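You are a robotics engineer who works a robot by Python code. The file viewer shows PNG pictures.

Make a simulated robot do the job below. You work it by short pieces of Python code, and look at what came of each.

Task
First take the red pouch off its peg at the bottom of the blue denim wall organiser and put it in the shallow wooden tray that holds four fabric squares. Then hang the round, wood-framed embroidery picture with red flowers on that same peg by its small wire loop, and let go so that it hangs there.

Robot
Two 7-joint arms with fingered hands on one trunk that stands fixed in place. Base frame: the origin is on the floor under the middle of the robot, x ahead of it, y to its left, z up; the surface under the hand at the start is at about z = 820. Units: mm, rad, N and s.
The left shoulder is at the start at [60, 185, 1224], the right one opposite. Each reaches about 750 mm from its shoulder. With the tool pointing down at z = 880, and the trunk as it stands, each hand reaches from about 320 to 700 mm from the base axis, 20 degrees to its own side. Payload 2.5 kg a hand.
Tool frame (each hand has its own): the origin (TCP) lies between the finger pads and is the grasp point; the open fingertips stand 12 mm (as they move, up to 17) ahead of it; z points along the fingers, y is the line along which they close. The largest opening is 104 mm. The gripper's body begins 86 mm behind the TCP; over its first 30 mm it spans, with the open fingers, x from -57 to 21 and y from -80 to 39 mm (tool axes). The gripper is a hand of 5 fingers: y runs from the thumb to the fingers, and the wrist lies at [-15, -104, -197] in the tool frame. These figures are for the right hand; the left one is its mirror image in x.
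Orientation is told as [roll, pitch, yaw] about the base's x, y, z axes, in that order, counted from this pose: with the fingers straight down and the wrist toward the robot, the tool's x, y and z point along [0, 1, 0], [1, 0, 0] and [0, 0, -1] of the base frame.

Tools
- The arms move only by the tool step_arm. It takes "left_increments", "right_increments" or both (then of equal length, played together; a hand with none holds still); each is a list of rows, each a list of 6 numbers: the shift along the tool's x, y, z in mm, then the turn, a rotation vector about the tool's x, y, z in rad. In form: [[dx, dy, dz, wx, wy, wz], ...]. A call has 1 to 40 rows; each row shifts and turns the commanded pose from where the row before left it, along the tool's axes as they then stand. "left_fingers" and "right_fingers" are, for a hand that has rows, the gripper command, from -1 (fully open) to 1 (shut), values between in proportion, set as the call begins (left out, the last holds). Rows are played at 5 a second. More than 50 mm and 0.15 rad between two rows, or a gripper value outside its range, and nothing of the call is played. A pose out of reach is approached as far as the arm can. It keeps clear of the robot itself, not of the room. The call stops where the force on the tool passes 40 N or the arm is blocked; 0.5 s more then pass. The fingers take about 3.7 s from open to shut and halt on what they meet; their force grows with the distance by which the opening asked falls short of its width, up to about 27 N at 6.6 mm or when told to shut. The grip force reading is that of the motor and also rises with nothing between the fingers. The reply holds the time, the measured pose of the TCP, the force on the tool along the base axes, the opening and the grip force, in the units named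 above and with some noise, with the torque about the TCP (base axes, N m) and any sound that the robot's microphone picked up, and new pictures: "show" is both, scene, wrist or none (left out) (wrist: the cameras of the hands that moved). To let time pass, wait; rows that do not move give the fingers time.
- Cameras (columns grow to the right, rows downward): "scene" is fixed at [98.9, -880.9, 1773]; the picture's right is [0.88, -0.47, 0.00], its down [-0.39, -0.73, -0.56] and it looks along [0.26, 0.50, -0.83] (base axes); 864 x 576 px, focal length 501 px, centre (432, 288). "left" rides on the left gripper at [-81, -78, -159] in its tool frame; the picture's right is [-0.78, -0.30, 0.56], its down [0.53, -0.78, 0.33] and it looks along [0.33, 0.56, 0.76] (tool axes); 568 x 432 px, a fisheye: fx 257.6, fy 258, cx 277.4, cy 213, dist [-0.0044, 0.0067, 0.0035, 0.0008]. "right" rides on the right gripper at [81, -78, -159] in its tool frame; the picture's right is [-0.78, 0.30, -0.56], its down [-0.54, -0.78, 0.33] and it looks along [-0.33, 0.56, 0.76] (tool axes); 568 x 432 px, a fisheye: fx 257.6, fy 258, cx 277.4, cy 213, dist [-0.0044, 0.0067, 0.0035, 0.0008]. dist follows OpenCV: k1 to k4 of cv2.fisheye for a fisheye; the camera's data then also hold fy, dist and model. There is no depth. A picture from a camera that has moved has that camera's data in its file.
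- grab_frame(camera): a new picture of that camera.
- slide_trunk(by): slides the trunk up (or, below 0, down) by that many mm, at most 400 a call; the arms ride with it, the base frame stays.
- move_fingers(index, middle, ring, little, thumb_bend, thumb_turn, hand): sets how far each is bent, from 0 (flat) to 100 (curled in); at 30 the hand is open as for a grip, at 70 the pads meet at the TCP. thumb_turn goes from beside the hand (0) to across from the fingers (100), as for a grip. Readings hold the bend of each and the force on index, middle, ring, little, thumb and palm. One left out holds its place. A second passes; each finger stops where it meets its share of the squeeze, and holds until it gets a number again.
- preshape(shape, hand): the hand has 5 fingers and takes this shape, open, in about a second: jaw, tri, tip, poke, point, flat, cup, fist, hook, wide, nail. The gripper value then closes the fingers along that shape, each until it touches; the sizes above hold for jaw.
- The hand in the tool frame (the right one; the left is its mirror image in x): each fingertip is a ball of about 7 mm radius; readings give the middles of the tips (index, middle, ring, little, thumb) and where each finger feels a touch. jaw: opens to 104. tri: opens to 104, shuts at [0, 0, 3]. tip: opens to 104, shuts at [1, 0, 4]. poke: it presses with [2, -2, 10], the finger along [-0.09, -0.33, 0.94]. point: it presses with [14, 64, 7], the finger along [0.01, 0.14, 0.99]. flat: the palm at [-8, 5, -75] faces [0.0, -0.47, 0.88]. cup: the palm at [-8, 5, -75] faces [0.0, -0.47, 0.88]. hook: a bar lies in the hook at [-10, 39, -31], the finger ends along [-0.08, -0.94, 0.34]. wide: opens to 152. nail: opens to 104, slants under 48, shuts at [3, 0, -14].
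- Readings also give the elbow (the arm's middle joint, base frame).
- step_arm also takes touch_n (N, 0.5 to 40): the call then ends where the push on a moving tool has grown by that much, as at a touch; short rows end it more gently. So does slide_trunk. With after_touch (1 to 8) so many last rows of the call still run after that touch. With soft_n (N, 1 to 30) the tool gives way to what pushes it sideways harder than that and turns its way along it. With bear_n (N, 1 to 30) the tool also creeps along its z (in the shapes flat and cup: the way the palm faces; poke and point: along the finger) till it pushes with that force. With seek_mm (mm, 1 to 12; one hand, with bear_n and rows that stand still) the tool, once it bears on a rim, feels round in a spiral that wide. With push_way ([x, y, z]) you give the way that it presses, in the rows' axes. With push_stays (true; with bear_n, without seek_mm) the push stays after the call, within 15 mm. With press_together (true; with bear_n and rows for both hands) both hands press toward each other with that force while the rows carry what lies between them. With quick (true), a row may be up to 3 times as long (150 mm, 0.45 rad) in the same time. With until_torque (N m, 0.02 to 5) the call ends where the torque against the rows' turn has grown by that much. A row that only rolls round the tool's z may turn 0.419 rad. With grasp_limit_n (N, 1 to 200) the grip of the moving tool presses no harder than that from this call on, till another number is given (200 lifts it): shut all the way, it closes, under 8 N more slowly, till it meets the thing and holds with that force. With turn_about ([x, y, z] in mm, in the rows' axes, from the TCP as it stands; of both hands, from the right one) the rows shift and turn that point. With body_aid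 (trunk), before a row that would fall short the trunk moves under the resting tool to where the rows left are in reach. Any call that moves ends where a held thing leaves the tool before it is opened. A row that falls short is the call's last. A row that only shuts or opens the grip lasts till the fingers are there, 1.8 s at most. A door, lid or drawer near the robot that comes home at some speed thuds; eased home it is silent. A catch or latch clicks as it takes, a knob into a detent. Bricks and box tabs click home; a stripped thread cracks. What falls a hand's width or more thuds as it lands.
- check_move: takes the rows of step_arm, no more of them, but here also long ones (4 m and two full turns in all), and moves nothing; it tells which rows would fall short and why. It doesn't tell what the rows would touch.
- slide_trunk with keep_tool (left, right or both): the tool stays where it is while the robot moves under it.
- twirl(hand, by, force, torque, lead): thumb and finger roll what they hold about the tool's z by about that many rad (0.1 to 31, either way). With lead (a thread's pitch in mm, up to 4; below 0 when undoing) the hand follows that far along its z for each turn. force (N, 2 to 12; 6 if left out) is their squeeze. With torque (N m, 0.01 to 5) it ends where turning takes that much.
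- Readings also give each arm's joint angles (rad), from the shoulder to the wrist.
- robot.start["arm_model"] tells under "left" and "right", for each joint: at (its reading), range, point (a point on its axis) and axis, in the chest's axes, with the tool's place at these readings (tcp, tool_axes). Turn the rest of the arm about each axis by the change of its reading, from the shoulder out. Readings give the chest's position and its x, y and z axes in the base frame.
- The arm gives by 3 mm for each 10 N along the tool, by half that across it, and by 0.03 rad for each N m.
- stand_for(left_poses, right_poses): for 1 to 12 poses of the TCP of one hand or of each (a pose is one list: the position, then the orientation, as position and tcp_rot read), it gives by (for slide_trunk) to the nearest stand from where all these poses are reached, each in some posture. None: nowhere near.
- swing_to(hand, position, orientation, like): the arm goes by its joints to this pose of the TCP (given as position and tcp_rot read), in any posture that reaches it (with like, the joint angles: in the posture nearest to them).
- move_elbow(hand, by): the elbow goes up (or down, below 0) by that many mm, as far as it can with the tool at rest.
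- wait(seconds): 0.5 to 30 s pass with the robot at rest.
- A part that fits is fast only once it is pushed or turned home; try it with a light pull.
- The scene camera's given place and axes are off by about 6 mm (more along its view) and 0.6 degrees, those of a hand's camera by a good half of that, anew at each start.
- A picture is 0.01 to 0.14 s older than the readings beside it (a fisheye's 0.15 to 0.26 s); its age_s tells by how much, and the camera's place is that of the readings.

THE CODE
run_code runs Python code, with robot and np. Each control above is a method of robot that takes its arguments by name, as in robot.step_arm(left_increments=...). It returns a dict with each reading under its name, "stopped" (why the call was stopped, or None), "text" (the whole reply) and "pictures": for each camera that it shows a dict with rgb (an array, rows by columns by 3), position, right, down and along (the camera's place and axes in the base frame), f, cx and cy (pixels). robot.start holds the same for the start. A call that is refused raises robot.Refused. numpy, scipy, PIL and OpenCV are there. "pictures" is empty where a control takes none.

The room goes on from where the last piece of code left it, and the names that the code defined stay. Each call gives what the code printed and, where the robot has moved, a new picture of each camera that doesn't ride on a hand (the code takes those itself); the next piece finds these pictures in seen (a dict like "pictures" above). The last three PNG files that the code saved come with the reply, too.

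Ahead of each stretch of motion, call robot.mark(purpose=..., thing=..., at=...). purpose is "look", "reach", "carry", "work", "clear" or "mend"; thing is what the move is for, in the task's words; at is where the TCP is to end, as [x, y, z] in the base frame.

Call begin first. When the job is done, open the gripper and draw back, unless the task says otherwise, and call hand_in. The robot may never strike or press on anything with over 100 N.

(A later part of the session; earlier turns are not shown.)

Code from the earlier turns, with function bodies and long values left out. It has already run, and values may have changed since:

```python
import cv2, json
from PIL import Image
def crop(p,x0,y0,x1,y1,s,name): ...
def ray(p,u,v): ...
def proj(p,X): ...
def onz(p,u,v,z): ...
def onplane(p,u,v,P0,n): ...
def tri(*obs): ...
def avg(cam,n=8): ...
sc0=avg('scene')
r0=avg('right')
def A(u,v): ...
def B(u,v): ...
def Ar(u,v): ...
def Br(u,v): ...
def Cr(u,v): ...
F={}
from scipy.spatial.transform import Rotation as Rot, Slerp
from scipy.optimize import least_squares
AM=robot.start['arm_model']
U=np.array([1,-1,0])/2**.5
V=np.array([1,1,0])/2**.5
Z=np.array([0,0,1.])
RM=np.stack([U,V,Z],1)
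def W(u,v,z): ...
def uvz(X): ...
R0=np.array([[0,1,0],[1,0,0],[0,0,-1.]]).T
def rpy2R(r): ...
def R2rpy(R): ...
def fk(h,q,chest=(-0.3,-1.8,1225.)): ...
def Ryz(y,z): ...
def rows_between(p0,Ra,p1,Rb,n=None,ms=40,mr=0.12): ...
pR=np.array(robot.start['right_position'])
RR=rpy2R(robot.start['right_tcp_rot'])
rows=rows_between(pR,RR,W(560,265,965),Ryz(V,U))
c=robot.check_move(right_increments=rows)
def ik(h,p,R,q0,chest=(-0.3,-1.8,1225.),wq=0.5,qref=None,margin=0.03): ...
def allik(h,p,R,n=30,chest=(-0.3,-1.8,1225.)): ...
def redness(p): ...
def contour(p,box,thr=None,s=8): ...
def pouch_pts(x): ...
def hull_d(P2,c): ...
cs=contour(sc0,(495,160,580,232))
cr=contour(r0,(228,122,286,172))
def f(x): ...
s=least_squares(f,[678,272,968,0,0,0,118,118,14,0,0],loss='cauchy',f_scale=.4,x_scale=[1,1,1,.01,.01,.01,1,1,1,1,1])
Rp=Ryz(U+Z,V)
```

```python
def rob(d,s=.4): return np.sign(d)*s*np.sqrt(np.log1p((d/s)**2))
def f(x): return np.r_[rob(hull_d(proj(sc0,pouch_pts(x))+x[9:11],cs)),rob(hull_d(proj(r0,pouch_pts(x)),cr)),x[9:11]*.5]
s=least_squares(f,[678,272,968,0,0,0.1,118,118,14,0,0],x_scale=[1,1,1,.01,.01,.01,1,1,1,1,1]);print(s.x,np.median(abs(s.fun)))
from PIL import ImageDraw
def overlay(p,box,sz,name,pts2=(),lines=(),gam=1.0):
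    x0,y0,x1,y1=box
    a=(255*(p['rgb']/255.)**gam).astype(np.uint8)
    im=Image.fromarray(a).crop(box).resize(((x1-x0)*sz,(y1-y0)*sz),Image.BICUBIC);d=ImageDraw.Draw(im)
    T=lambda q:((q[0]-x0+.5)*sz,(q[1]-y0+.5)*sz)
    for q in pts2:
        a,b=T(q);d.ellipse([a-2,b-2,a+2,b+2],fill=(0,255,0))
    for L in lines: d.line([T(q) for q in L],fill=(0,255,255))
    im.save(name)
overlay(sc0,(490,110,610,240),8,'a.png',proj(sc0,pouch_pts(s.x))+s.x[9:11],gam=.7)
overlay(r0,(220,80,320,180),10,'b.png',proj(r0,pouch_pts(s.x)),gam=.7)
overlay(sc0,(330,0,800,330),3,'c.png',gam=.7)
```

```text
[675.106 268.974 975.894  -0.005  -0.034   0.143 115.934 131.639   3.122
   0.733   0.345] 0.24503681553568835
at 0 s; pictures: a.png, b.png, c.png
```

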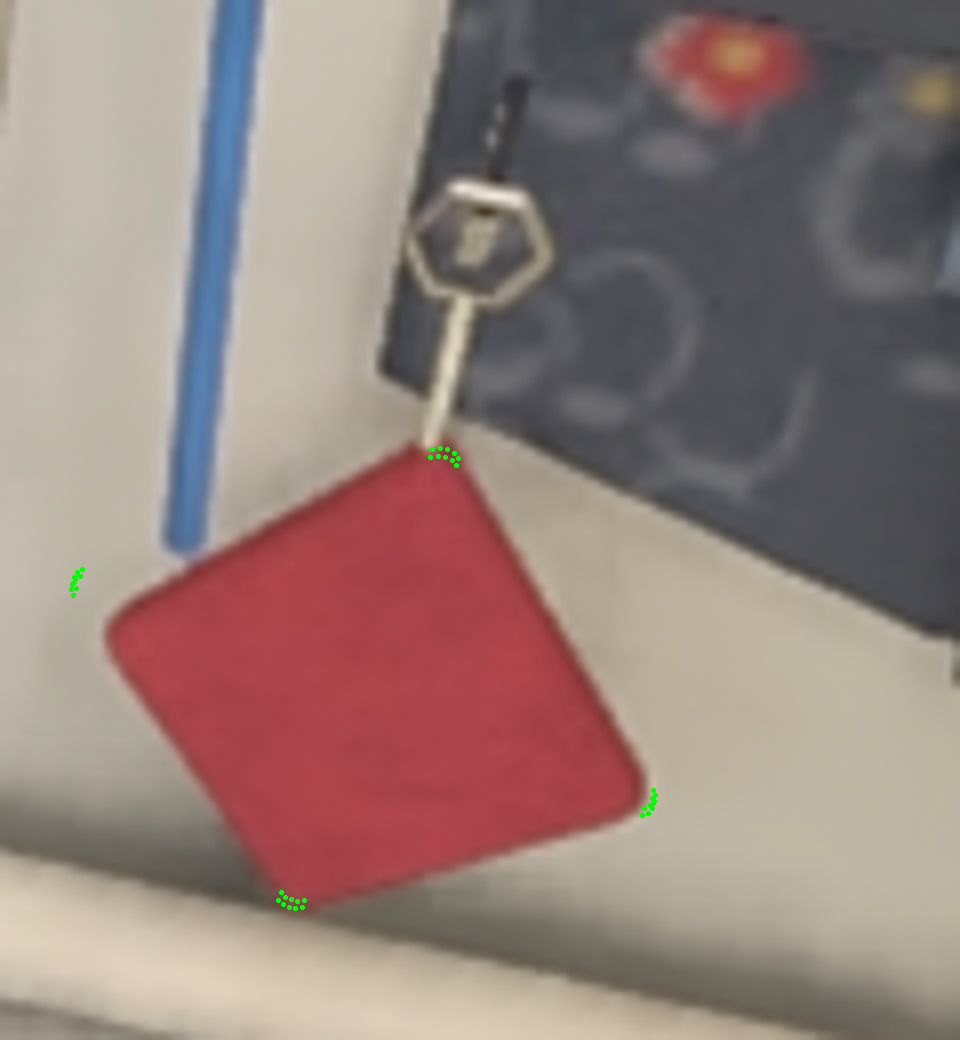

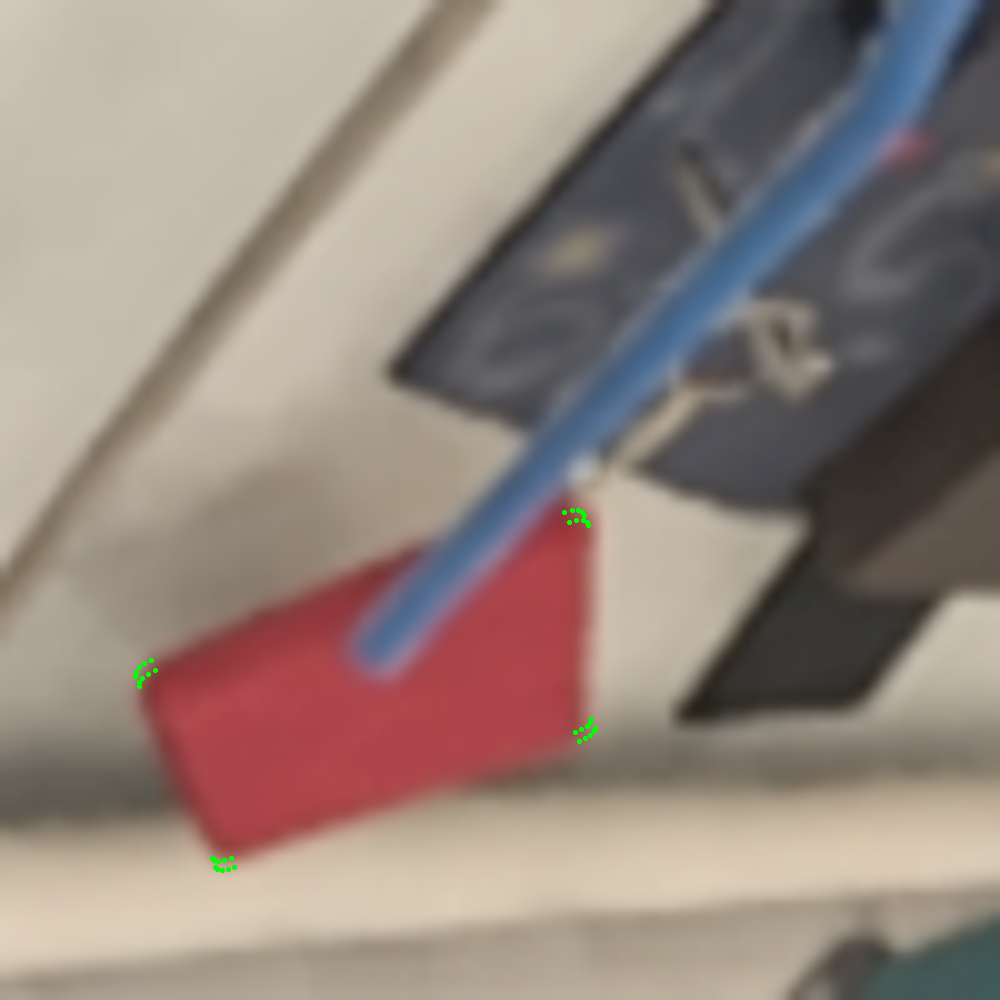

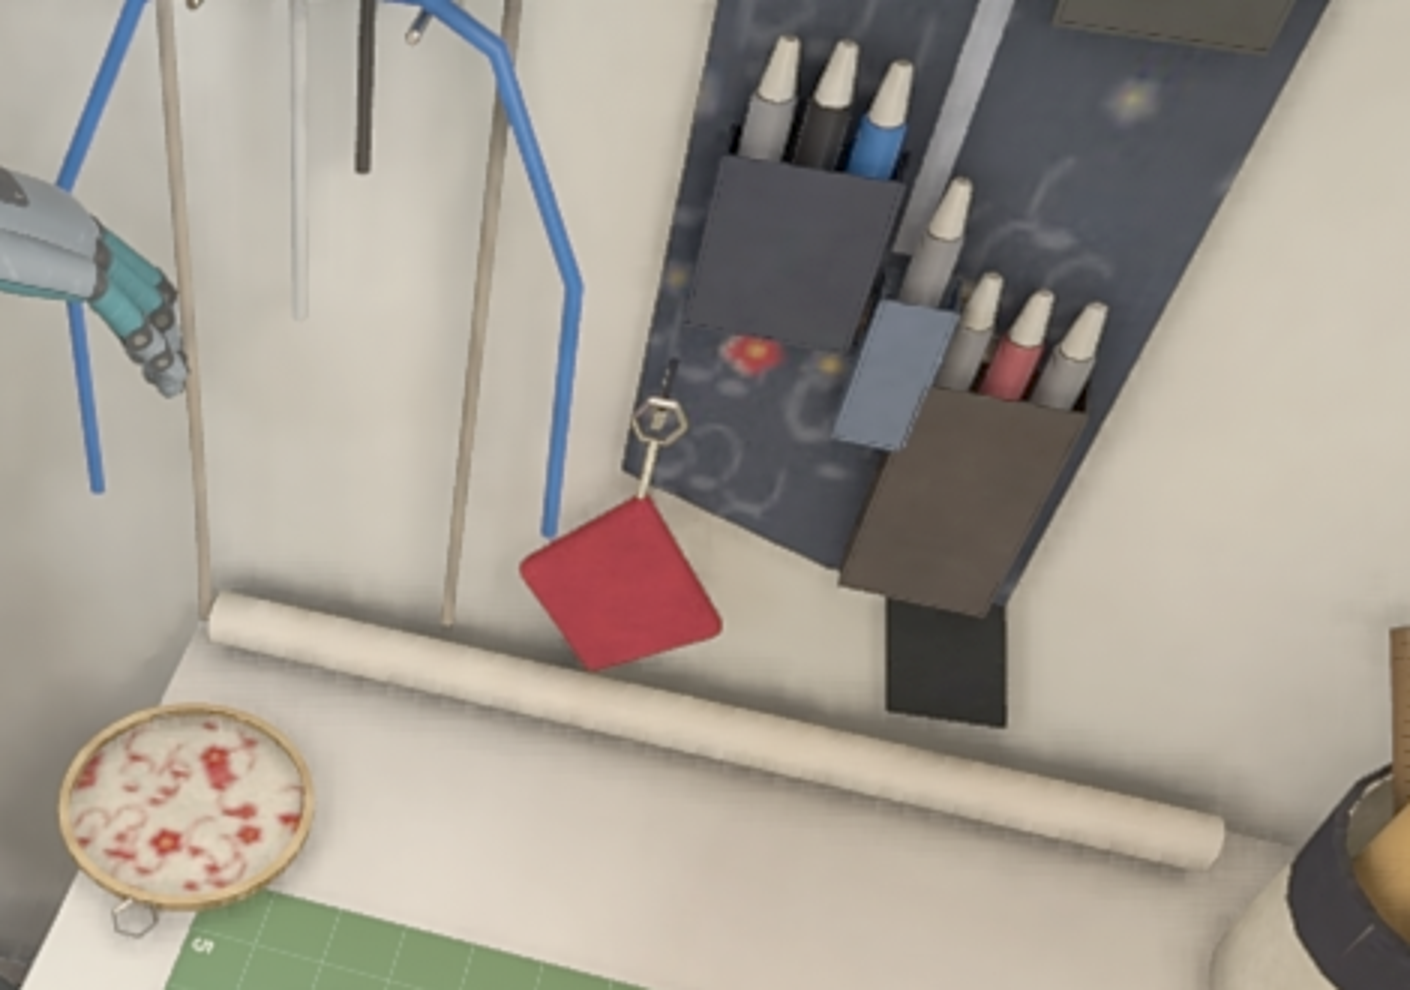

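```python
from scipy.spatial import ConvexHull
def onhull(c,tol=.35): return c[hull_d(c,c)>-tol]
def pouch_pts(x,r=6):
    c=W(*x[:3]);R=RM@Rot.from_euler('zxy',[x[3],x[4],x[5]]).as_matrix();a,b,t=x[6:9]
    E=np.array([[1,0,1],[-1,0,1],[0,2**.5,0]])/2**.5
    d=np.array([[1,0,0],[0,1,0],[0,0,1],[1,1,0],[1,0,1],[0,1,1],[1,1,1]],float);d/=np.linalg.norm(d,axis=1)[:,None]
    o=np.array([a,b,t])/2-r+r*d
    out=np.concatenate([o*[s1,s2,s3] for s1 in(-1,1) for s2 in(-1,1) for s3 in(-1,1)])
    return out@E@R.T+c
cr2=onhull(cr);cr2=cr2[~((cr2[:,0]>258)&(cr2[:,0]<277)&(cr2[:,1]<140))]
def f(x): return np.r_[(hull_d(proj(sc0,pouch_pts(x))+x[9:11],cs)),(hull_d(proj(r0,pouch_pts(x)),cr2)),x[9:11]*.5]
s=least_squares(f,[678,272,968,0,0,0.1,118,118,16,0,0],x_scale=[1,1,1,.01,.01,.01,1,1,1,1,1]);print(s.x,np.median(abs(s.fun)))
q0=np.array(robot.start['right_joint angles'])
ch=(0,-1.8,1225-160)
sol=allik('right',W(672,150,975),Rp,30,chest=ch)
def show_path(h,qa,qb,ch,n=8):
    pa=fk(h,qa,ch)[0];pb=fk(h,qb,ch)[0]
    for t in np.linspace(0,1,n+1):
        p,R,pts,_=fk(h,qa+(qb-qa)*t,ch)
        print('   tcp',uvz(p).round(),'z',uvz(R[:,2]).round(2),'y',uvz(R[:,1]).round(2),'wr',uvz(pts[5]).round(),'el',uvz(pts[3]).round())
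print('tray');
for yy in (U+V,U,U-V): 
    print(uvz(yy));allik('right',W(645,-200,825),Ryz(yy,-Z),20,chest=ch)
```

```text
[668.43  265.182 985.373   0.008  -0.082   0.117 113.795 122.459  10.863
   4.008   3.702] 0.4034083310021117
   [ 0.81  0.18  1.1   1.08  1.38 -1.32 -0.72] elbow [358.   3. 890.] margin 0.58
   [ 1.38  0.18  2.05  1.08  0.35 -1.78 -1.1 ] elbow [ 401.   46. 1006.] margin 0.23
   [ 0.65  0.28  0.81  1.08  1.69 -1.13 -0.71] elbow [354. -35. 871.] margin 0.69
   [ 0.47  0.55  0.33  1.08  2.34 -0.83 -0.88] elbow [ 361. -108.  871.] margin 0.53
   [ 0.43  0.72  0.05  1.08  2.8  -0.73 -1.11] elbow [ 372. -144.  890.] margin 0.06
   [ 0.48  0.94 -0.38  1.08 -2.83 -0.72 -1.46] elbow [ 390. -175.  928.] margin 0.03
   [ 0.6   1.05 -0.7   1.08 -2.49 -0.78 -1.64] elbow [ 401. -183.  954.] margin 0.37
   [ 0.92  1.14 -1.29  1.08 -2.09 -0.92 -1.8 ] elbow [ 416. -182.  992.] margin 0.77
   [ 0.53  0.43  0.53  1.08 -1.1   0.94  2.36] elbow [356. -78. 866.] margin 0.64
   [ 0.44  0.62  0.22  1.08 -0.62  0.78  2.18] elbow [ 365. -124.  878.] margin 0.83
   [ 0.42  0.74  0.01  1.08 -0.29  0.72  2.  ] elbow [ 373. -147.  893.] margin 1.0
   [ 0.46  0.9  -0.3   1.08  0.19  0.71  1.74] elbow [ 387. -171.  920.] margin 1.04
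   [ 0.66  1.08 -0.83  1.08  0.75  0.81  1.46] elbow [ 405. -184.  963.] margin 1.04
   [ 0.84  1.13 -1.16  1.08  0.98  0.89  1.37] elbow [ 414. -183.  984.] margin 1.04
   [ 1.14  1.15 -1.64  1.08  1.23  1.01  1.3 ] elbow [ 423. -176. 1011.] margin 0.92
tray
[1. 1. 0.]
   [ 1.02  0.65  1.4   1.21 -0.28 -1.89 -1.52] elbow [423. -93. 962.] margin 0.11
   [ 1.57  0.65  1.74  1.21 -1.01 -1.61 -1.89] elbow [ 443.  -73. 1062.] margin 0.4
   [ 0.11  0.94  0.96  1.21  0.96 -1.65 -0.84] elbow [ 354. -230.  921.] margin 0.36
   [-0.66  1.21  0.95  1.21  1.62 -1.19 -0.7 ] elbow [ 328. -300.  995.] margin 0.49
   [ 1.42  1.8  -1.65  1.21  2.15 -0.87 -0.82] elbow [ 332. -308. 1070.] margin 0.71
   [ 0.95  1.81 -1.36  1.21  2.39 -0.79 -0.92] elbow [ 337. -302. 1095.] margin 0.48
   [-0.32  2.06 -0.9   1.21 -2.62 -0.72 -1.66] elbow [ 380. -229. 1169.] margin 0.24
   [1.04 0.65 1.41 1.21 2.83 1.89 1.6 ] elbow [425. -91. 965.] margin 0.03
   [1.79 0.7  1.87 1.21 1.87 1.44 1.17] elbow [ 441.  -86. 1102.] margin 0.57
   [2.92 1.11 2.24 1.21 0.38 0.7  1.56] elbow [ 374. -240. 1165.] margin 0.05
   [ 1.32  1.8  -1.59  1.21 -0.94  0.85  2.3 ] elbow [ 333. -307. 1076.] margin 0.7
   [ 0.06  1.94 -0.94  1.21 -0.02  0.67  1.8 ] elbow [ 360. -266. 1148.] margin 0.63
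[ 1. -0.  0.]
   [ 1.47  0.33  1.66  1.62 -0.86 -1.29 -1.28] elbow [ 423.   12. 1038.] margin 0.72
   [ 0.8   0.4   1.25  1.62 -0.28 -1.66 -0.72] elbow [386. -51. 902.] margin 0.35
   [ 2.34  0.62  2.15  1.62 -1.39 -0.49 -1.75] elbow [ 405.  -96. 1204.] margin 0.42
   [ 0.3   0.62  0.99  1.62  0.24 -1.67 -0.2 ] elbow [ 345. -159.  868.] margin 0.34
   [-0.16  0.87  0.88  1.62  0.64 -1.48  0.19] elbow [ 317. -251.  903.] margin 0.53
   [ 2.86  0.9   2.26  1.62  2.66 -0.02  0.04] elbow [ 368. -207. 1211.] margin 0.1
   [-0.53  1.04  0.91  1.62  0.86 -1.28  0.4 ] elbow [ 308. -295.  953.] margin 0.63
   [ 0.73  1.92 -1.2   1.62  1.33 -0.6   0.82] elbow [ 325. -304. 1127.] margin 0.64
   [-0.34  2.27 -0.88  1.62 -1.94 -0.05 -1.6 ] elbow [ 373. -194. 1214.] margin 0.29
   [1.32 0.32 1.57 1.62 2.4  1.4  1.97] elbow [ 418.    9. 1003.] margin 0.46
   [1.79 0.39 1.87 1.62 2.07 1.02 1.66] elbow [ 426.   -5. 1113.] margin 0.7
   [0.82 0.39 1.26 1.62 2.83 1.65 2.4 ] elbow [388. -46. 906.] margin 0.03
   [2.84 0.89 2.26 1.62 0.43 0.02 2.28] elbow [ 370. -202. 1212.] margin 0.13
   [-0.35  0.97  0.88  1.62 -2.37  1.37 -2.83] elbow [ 311. -278.  929.] margin 0.18
   [ 0.76  1.92 -1.23  1.62 -1.82  0.61 -2.32] elbow [ 324. -306. 1124.] margin 0.65
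   [-0.29  2.25 -0.88  1.62  0.13  0.02  2.58] elbow [ 369. -204. 1212.] margin 0.32
[ 1. -1.  0.]
   [ 1.28  0.13  1.47  1.61 -1.19 -1.08 -0.15] elbow [392.  52. 990.] margin 0.53
   [ 0.89  0.24  1.13  1.61 -0.87 -1.44  0.08] elbow [376.  -1. 909.] margin 0.57
   [ 0.42  0.56  0.75  1.61 -0.32 -1.77  0.55] elbow [ 356. -126.  869.] margin 0.24
   [ 2.58  0.77  2.54  1.61  1.63 -0.53  1.93] elbow [ 391. -148. 1214.] margin 0.03
   [ 0.    0.98  0.51  1.61  0.3  -1.77  1.09] elbow [ 348. -239.  923.] margin 0.24
   [ 0.79  1.7  -1.04  1.61  0.99 -1.33  1.67] elbow [ 361. -283. 1085.] margin 0.68
   [ 0.29  1.77 -0.66  1.61  1.07 -1.23  1.73] elbow [ 364. -275. 1110.] margin 0.78
   [1.33 0.12 1.51 1.61 1.91 1.03 2.97] elbow [ 393.   56. 1002.] margin 0.03
   [1.66 0.15 1.8  1.61 1.66 0.69 2.88] elbow [ 402.   54. 1083.] margin 0.13
   [ 0.74  0.31  1.01  1.61  2.41  1.56 -2.95] elbow [369. -33. 887.] margin 0.05
   [ 2.15  0.38  2.22  1.61  0.59  0.17 -2.83] elbow [ 404.  -21. 1189.] margin 0.17
   [ 0.41  0.57  0.74  1.61  2.83  1.77 -2.59] elbow [ 356. -128.  869.] margin 0.03
   [-0.1   1.08  0.49  1.61 -2.72  1.73 -1.94] elbow [ 348. -256.  944.] margin 0.14
   [ 0.73  1.7  -1.    1.61 -2.15  1.32 -1.47] elbow [ 361. -283. 1087.] margin 0.69
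at 0 s; pictures: none, as the robot has not moved
```

```python
ch0=(0,-1.8,1225)
for qq in ([0.92,1.14,-1.29,1.08,-2.09,-0.92,-1.8],[1.2,1.15,-1.7,1.08,-1.9,-1.0,-1.8],[0.6,1.05,-0.7,1.08,-2.49,-0.78,-1.64],[1.38,0.18,2.05,1.08,0.35,-1.78,-1.1]):
    qb,e=ik('right',W(672,140,975+160),Rp,np.array(qq),ch0);print(qb,e)
    show_path('right',q0,qb,ch0)
```

```text
[ 0.909  1.168 -1.293  1.084 -2.09  -0.937 -1.783] 4.649419858737697e-05
   tcp [ 381.   -8. 1298.] z [ 0. -0. -1.] y [ 0.71  0.71 -0.  ] wr [ 317.  -92. 1495.] el [ 302. -296. 1342.]
   tcp [ 455.   39. 1320.] z [-0.04  0.39 -0.92] y [0.8  0.57 0.2 ] wr [ 390. -108. 1476.] el [ 322. -296. 1316.]
   tcp [ 541.   62. 1334.] z [-0.    0.67 -0.74] y [0.88 0.36 0.32] wr [ 457. -118. 1437.] el [ 340. -292. 1290.]
   tcp [ 625.   66. 1327.] z [ 0.1   0.84 -0.54] y [0.92 0.14 0.38] wr [ 516. -121. 1382.] el [ 358. -283. 1263.]
   tcp [ 693.   64. 1302.] z [ 0.21  0.91 -0.36] y [ 0.91 -0.05  0.41] wr [ 561. -116. 1317.] el [ 374. -270. 1238.]
   tcp [ 734.   67. 1264.] z [ 0.29  0.93 -0.22] y [ 0.87 -0.16  0.46] wr [ 592. -104. 1246.] el [ 387. -254. 1214.]
   tcp [ 745.   82. 1221.] z [ 0.29  0.95 -0.11] y [ 0.82 -0.19  0.54] wr [ 609.  -89. 1175.] el [ 399. -234. 1191.]
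   tcp [ 724.  109. 1178.] z [ 0.2   0.98 -0.04] y [ 0.77 -0.13  0.62] wr [ 613.  -73. 1108.] el [ 408. -212. 1171.]
   tcp [ 672.  140. 1135.] z [ 0.  1. -0.] y [ 0.71 -0.    0.71] wr [ 609.  -57. 1050.] el [ 415. -188. 1154.]
[ 1.168  1.176 -1.705  1.084 -1.891 -1.034 -1.835] 0.0001468749425362908
   tcp [ 381.   -8. 1298.] z [ 0. -0. -1.] y [ 0.71  0.71 -0.  ] wr [ 317.  -92. 1495.] el [ 302. -296. 1342.]
   tcp [ 454.   39. 1316.] z [-0.07  0.4  -0.91] y [0.8  0.57 0.18] wr [ 394. -110. 1472.] el [ 320. -298. 1314.]
   tcp [ 540.   62. 1324.] z [-0.05  0.69 -0.72] y [0.89 0.36 0.29] wr [ 464. -121. 1427.] el [ 339. -294. 1287.]
   tcp [ 625.   68. 1310.] z [ 0.05  0.85 -0.52] y [0.94 0.14 0.33] wr [ 523. -123. 1367.] el [ 356. -285. 1260.]
   tcp [ 693.   69. 1278.] z [ 0.17  0.92 -0.34] y [ 0.94 -0.04  0.35] wr [ 566. -114. 1297.] el [ 373. -271. 1236.]
   tcp [ 733.   74. 1237.] z [ 0.26  0.94 -0.21] y [ 0.9  -0.16  0.4 ] wr [ 593. -100. 1224.] el [ 388. -253. 1215.]
   tcp [ 743.   89. 1197.] z [ 0.28  0.95 -0.11] y [ 0.85 -0.19  0.48] wr [ 606.  -83. 1156.] el [ 402. -231. 1197.]
   tcp [ 722.  113. 1164.] z [ 0.19  0.98 -0.03] y [ 0.79 -0.14  0.59] wr [ 609.  -68. 1096.] el [ 413. -207. 1184.]
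   tcp [ 672.  140. 1135.] z [-0.  1. -0.] y [0.71 0.   0.71] wr [ 609.  -57. 1050.] el [ 423. -181. 1175.]
[ 0.578  1.074 -0.697  1.084 -2.482 -0.801 -1.628] 6.177700820116582e-05
   tcp [ 381.   -8. 1298.] z [ 0. -0. -1.] y [ 0.71  0.71 -0.  ] wr [ 317.  -92. 1495.] el [ 302. -296. 1342.]
   tcp [ 458.   40. 1328.] z [ 0.    0.39 -0.92] y [0.8  0.56 0.24] wr [ 384. -106. 1480.] el [ 325. -293. 1316.]
   tcp [ 545.   61. 1351.] z [ 0.07  0.67 -0.74] y [0.86 0.33 0.38] wr [ 449. -116. 1448.] el [ 346. -287. 1289.]
   tcp [ 629.   63. 1355.] z [ 0.18  0.83 -0.53] y [0.89 0.1  0.45] wr [ 507. -119. 1401.] el [ 364. -278. 1260.]
   tcp [ 696.   58. 1338.] z [ 0.29  0.9  -0.34] y [ 0.86 -0.09  0.5 ] wr [ 555. -116. 1340.] el [ 379. -265. 1230.]
   tcp [ 737.   58. 1303.] z [ 0.35  0.92 -0.19] y [ 0.82 -0.2   0.54] wr [ 590. -107. 1271.] el [ 390. -250. 1201.]
   tcp [ 748.   73. 1255.] z [ 0.33  0.94 -0.08] y [ 0.77 -0.22  0.6 ] wr [ 611.  -93. 1197.] el [ 397. -232. 1172.]
   tcp [ 726.  103. 1199.] z [ 0.21  0.98 -0.02] y [ 0.74 -0.15  0.66] wr [ 616.  -76. 1122.] el [ 400. -211. 1143.]
   tcp [ 672.  140. 1135.] z [-0.  1. -0.] y [ 0.71 -0.    0.71] wr [ 609.  -57. 1050.] el [ 400. -189. 1117.]
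[ 1.376  0.197  2.046  1.084  0.349 -1.802 -1.091] 3.442194731038133e-05
   tcp [ 381.   -8. 1298.] z [ 0. -0. -1.] y [ 0.71  0.71 -0.  ] wr [ 317.  -92. 1495.] el [ 302. -296. 1342.]
   tcp [ 314.   44. 1451.] z [-0.22  0.73 -0.65] y [0.54 0.65 0.54] wr [ 313. -170. 1514.] el [ 333. -297. 1293.]
   tcp [ 242.  -84. 1612.] z [-0.63  0.77  0.1 ] y [0.49 0.29 0.82] wr [ 325. -258. 1498.] el [ 363. -281. 1246.]
   tcp [ 253. -343. 1642.] z [-0.83  0.05  0.56] y [ 0.56 -0.02  0.83] wr [ 358. -336. 1444.] el [ 390. -249. 1206.]
   tcp [ 386. -558. 1493.] z [-0.53 -0.78  0.34] y [ 0.67 -0.14  0.73] wr [ 412. -380. 1360.] el [ 413. -204. 1175.]
   tcp [ 588. -571. 1257.] z [ 0.12 -0.94 -0.32] y [ 0.73 -0.13  0.67] wr [ 478. -376. 1260.] el [ 428. -148. 1155.]
   tcp [ 745. -366. 1082.] z [ 0.6  -0.28 -0.75] y [ 0.75 -0.1   0.65] wr [ 544. -315. 1164.] el [ 432.  -85. 1147.]
   tcp [ 773.  -76. 1053.] z [ 0.54  0.62 -0.57] y [ 0.76 -0.06  0.65] wr [ 593. -203. 1090.] el [ 425.  -21. 1152.]
   tcp [ 672.  140. 1135.] z [ 0.  1. -0.] y [ 0.71 -0.    0.71] wr [ 609.  -57. 1050.] el [ 403.   41. 1166.]
at 0 s; pictures: none, as the robot has not moved
```

```python
L=lambda a:[float(x) for x in a]
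S={}
def rep(r,hs=('right',)):
    global S
    S=r
    print('t',r['clock'],'stopped:',r['stopped'],'chest',r['chest position'])
    for h in hs:
        R=rpy2R(r[h+'_tcp_rot'])
        print(h,'uvz',uvz(r[h+'_position']).round(1),'y',uvz(R[:,1]),'z',uvz(R[:,2]),'F',uvz(r[h+'_ft_force']).round(1),'M',uvz(r[h+'_moment']).round(2))
        print('  gap',r[h+'_finger_gap'],'grip',r[h+'_grasp_force'],'bend',r[h+'_bend'],'ff',r[h+'_finger forces'])
        print('  tips',r[h+'_fingertips']);print('  q',r[h+'_joint angles'],'elbow',uvz(r[h+'_elbow']).round())
    for k in r:
        if k not in robot.start: print('  *',k,r[k])
def pose(h): return np.array(S[h+'_position']),rpy2R(S[h+'_tcp_rot'])
print('base button',tri((sc0,326,340),Cr(144,565)))
qb,e=ik('right',W(672,150,1135),Rp,np.array([0.92,1.14,-1.29,1.08,-2.09,-0.92,-1.8]),ch0)
robot.mark(purpose='reach',thing='red pouch',at=L(W(678,272,972)))
r=robot.swing_to(hand='right',position=L(W(672,150,1135)),orientation=L(R2rpy(Rp)),like=L(qb));rep(r)
r1=avg('right');sc1=avg('scene');S1=r
overlay(r1,(0,0,568,432),2,'a.png',gam=.8)
```

```text
base button (array([159.447,  66.416, 169.925]), [6.1, 6.1])
Traceback (most recent call last):
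  File "code10", line 19, in <module>
    r=robot.swing_to(hand='right',position=L(W(672,150,1135)),orientation=L(R2rpy(Rp)),like=L(qb));rep(r)
Refused: it found no way there; nothing moved
at 0 s; pictures: scene
```

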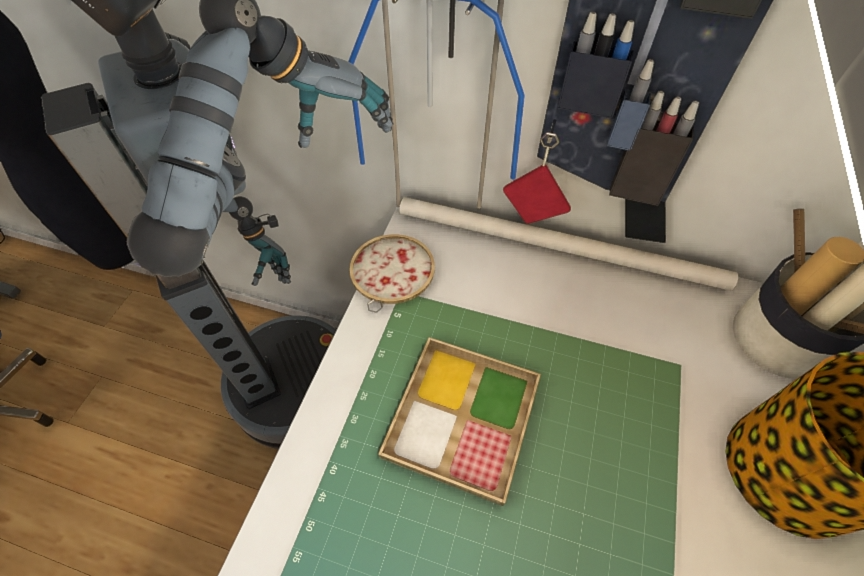

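```python
S=robot.start
def rows_from(poses):
    rows=[]
    for (pa,Ra),(pb,Rb) in zip(poses[:-1],poses[1:]):
        rows.append(L(np.r_[Ra.T@(pb-pa),Rot.from_matrix(Ra.T@Rb).as_rotvec()]))
    return rows
def jpath(h,qa,qb,ch,n):
    return [fk(h,qa+(qb-qa)*t,ch)[:2] for t in np.linspace(0,1,n+1)]
def mx(rows):
    a=np.array(rows);return len(a),np.linalg.norm(a[:,:3],axis=1).max().round(1),np.linalg.norm(a[:,3:],axis=1).max().round(3)
for qq in ([0.92,1.14,-1.29,1.08,-2.09,-0.92,-1.8],[0.6,1.05,-0.7,1.08,-2.49,-0.78,-1.64]):
    qb,e=ik('right',W(672,150,1135),Rp,np.array(qq),ch0)
    ps=jpath('right',q0,qb,ch0,24);ps[0]=pose('right')
    rows=rows_from(ps);print(mx(rows))
    print(robot.check_move(right_increments=rows+rows_between(W(672,150,1135),Rp,W(678,276,1130),Rp))['text'])
```

```text
(24, np.float64(30.4), np.float64(0.143))
every row is in reach
right fingertips at the last pose, as now bent (base frame): [[702.0, -308.0, 1175.0], [712.0, -316.0, 1164.0], [718.0, -327.0, 1152.0], [711.0, -347.0, 1140.0], [646.0, -253.0, 1088.0]]
(24, np.float64(33.2), np.float64(0.144))
right hand would fall short: row 23, 24, 25, 26, 27, 28 (row 23: joint 1 at its end (1 is at the shoulder); short by 28.0 mm and 0.07 rad; another posture of the arm reaches the last pose; with body_aid the robot looks for a place from which the rows are in reach)
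right fingertips at the last pose, as now bent (base frame): [[702.0, -307.0, 1176.0], [712.0, -316.0, 1164.0], [718.0, -327.0, 1152.0], [711.0, -347.0, 1140.0], [646.0, -253.0, 1089.0]]
at 0 s; pictures: scene
```

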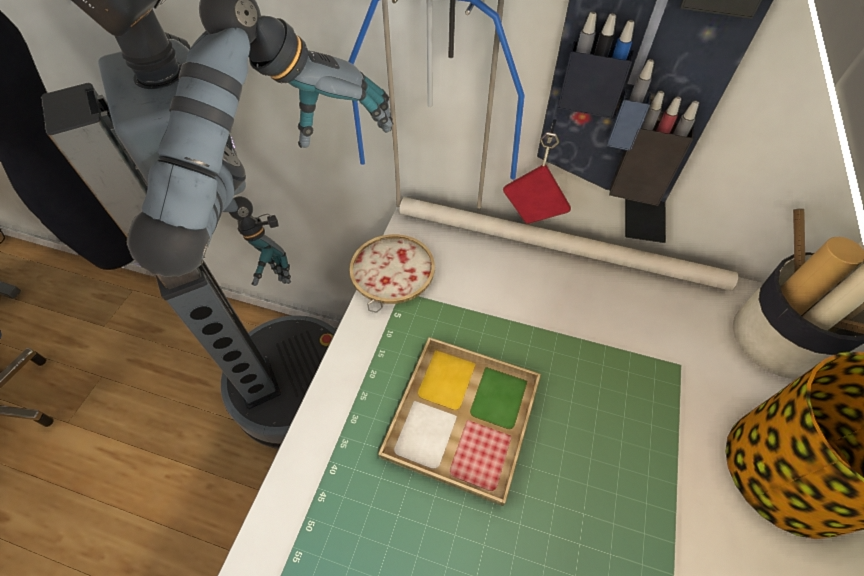

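```python
qb,e=ik('right',W(672,150,1135),Rp,np.array([0.92,1.14,-1.29,1.08,-2.09,-0.92,-1.8]),ch0)
ps=jpath('right',q0,qb,ch0,24);ps[0]=pose('right');rows=rows_from(ps)
robot.mark(purpose='reach',thing='red pouch',at=L(W(678,272,972)))
r=robot.step_arm(right_increments=rows);rep(r)
r1=avg('right');sc1=avg('scene');S1=r
overlay(r1,(0,0,568,432),2,'a.png',gam=.8)
```

```text
t 6.3 stopped: None chest [2.3, -2.2, 1224.8]
right uvz [ 669.8  148.8 1133.9] y [0.711 0.    0.703] z [ 0.002  1.    -0.002] F [ 0.  -0.4  0.6] M [-0.05  0.04  0.01]
  gap 103.9 grip 0.0 bend [30.0, 30.0, 30.0, 30.0, 30.0, 97.0] ff [0.1, 0.1, 0.1, 0.0, 0.1, 0.1]
  tips [[5.1, 57.9, 3.1], [-10.8, 59.5, 4.1], [-28.3, 59.4, 0.5], [-43.5, 56.9, -19.1], [0.2, -59.7, 1.9]]
  q [0.733, 1.133, -0.995, 1.121, -2.238, -0.841, -1.763] elbow [ 405. -189. 1134.]
  * right joints allow a turn about the tool's z of [1.047, -0.524]
at 6 s; pictures: scene, a.png
```

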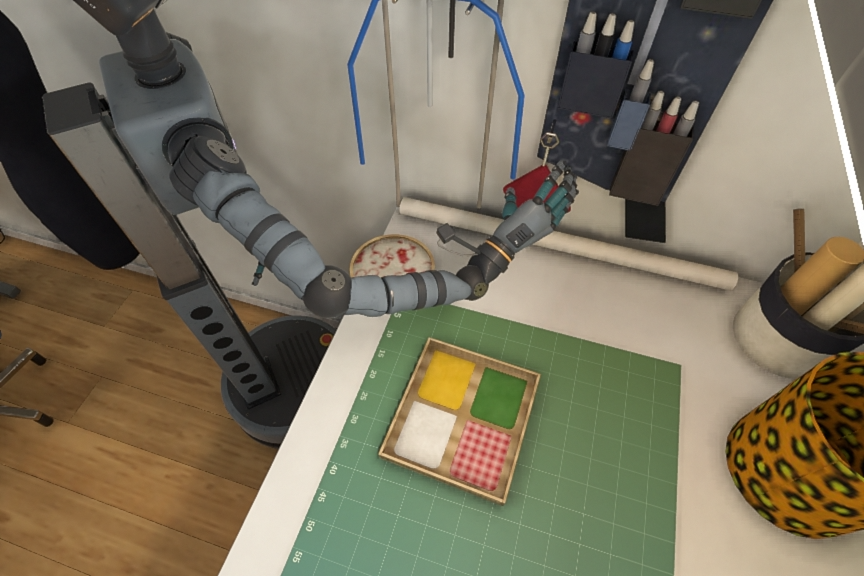

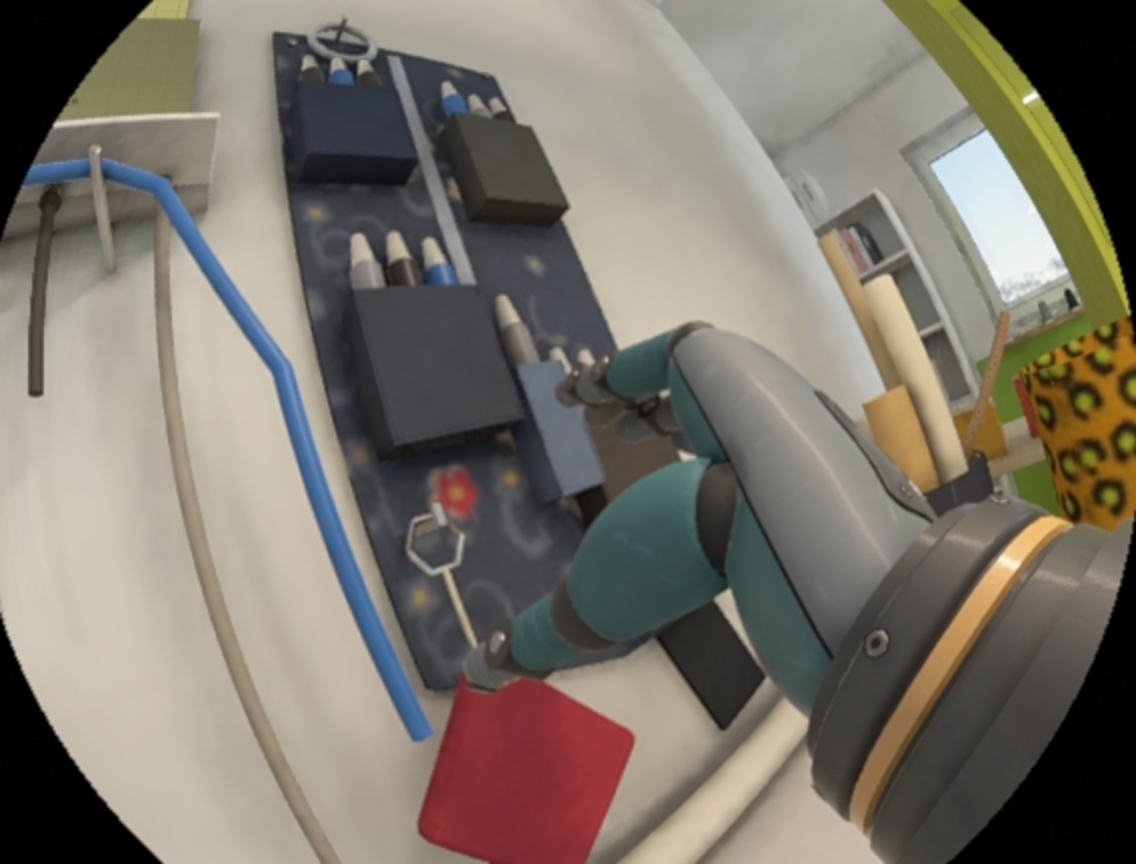

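```python
r=robot.slide_trunk(by=-162);rep(r)
r=robot.preshape(shape='wide',hand='right');rep(r)
r2=avg('right');sc2=avg('scene');S2=r
overlay(r2,(0,0,568,432),2,'a.png',gam=.8)
overlay(r1,(185,235,255,305),14,'b.png',gam=.6)
```

```text
t 8.8 stopped: None chest [0.5, -1.4, 1062.7]
right uvz [670.2 149.5 972.1] y [0.71  0.    0.704] z [ 0.     1.    -0.001] F [0.5 0.9 0.2] M [-0.01  0.    0.04]
  gap 103.9 grip 0.1 bend [30.0, 30.0, 30.0, 30.0, 30.0, 97.0] ff [0.1, 0.0, 0.1, 0.0, 0.0, 0.0]
  tips [[5.1, 57.9, 3.1], [-10.8, 59.5, 4.1], [-28.3, 59.4, 0.5], [-43.5, 56.9, -19.1], [0.2, -59.7, 1.9]]
  q [0.731, 1.134, -0.986, 1.122, -2.243, -0.836, -1.758] elbow [ 409. -189.  972.]
t 9.7 stopped: None chest [0.6, -1.4, 1062.7]
right uvz [670.1 149.2 973. ] y [0.712 0.    0.703] z [ 0.     1.    -0.001] F [-0.4  0.1  0.7] M [-0.    0.01  0.  ]
  gap 149.9 grip 0.0 bend [14.0, 17.0, 16.0, 3.0, 0.0, 100.0] ff [0.1, 0.0, 0.0, 0.1, 0.0, 0.0]
  tips [[5.4, 82.8, -13.9], [-11.6, 80.9, -12.1], [-27.9, 80.3, -14.1], [-45.1, 74.3, -34.7], [-1.2, -82.9, -14.2]]
  q [0.73, 1.133, -0.986, 1.121, -2.243, -0.838, -1.758] elbow [ 406. -186.  972.]
at 10 s; pictures: scene, a.png, b.png
```

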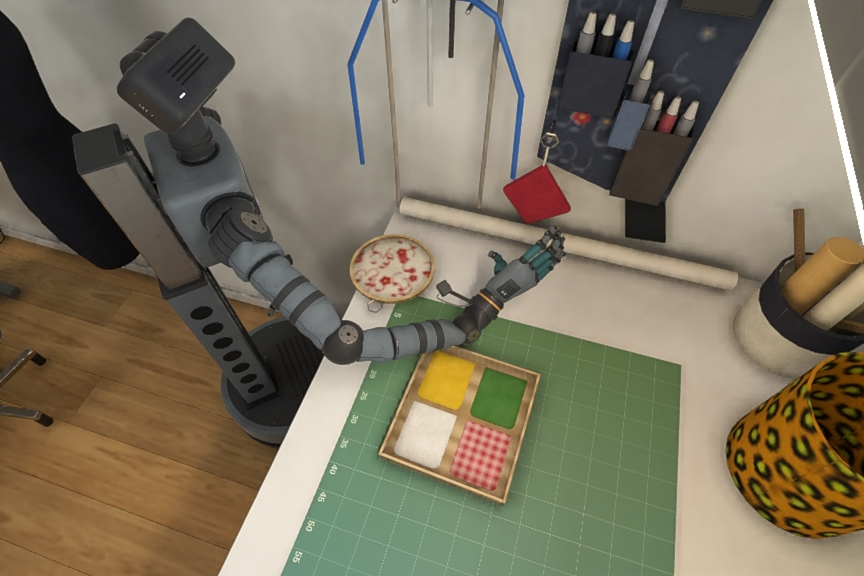

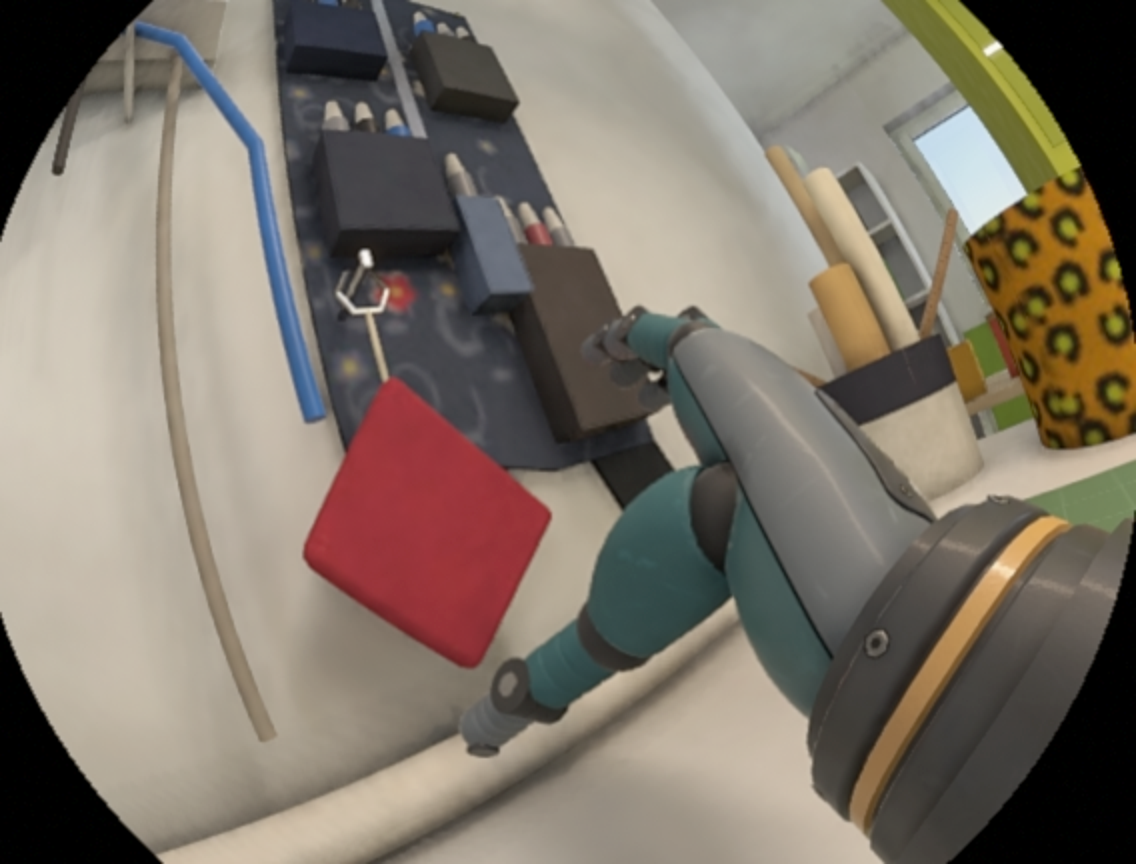

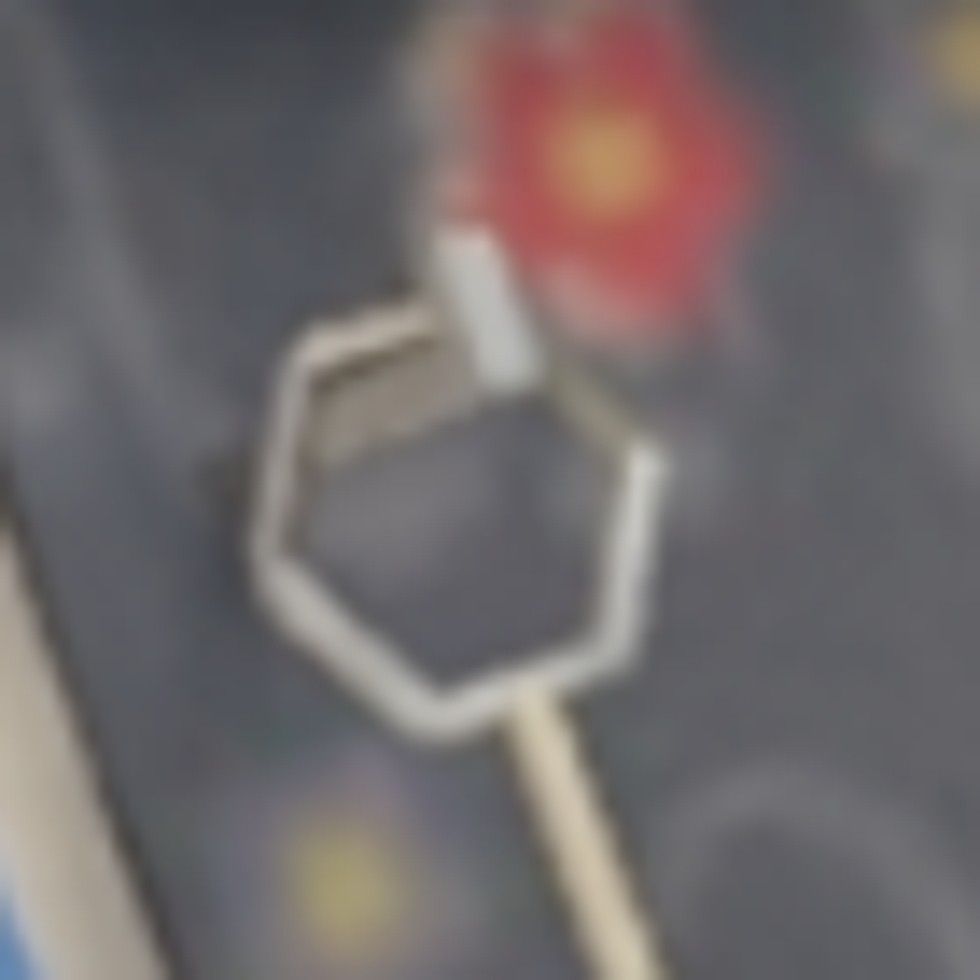

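```python
overlay(r2,(150,110,220,180),14,'a.png',gam=.6)
overlay(sc0,(530,105,600,175),14,'b.png',gam=.6)
overlay(r2,(135,170,295,345),6,'c.png',gam=.6)
```

```text
at 10 s; pictures: a.png, b.png, c.png
```

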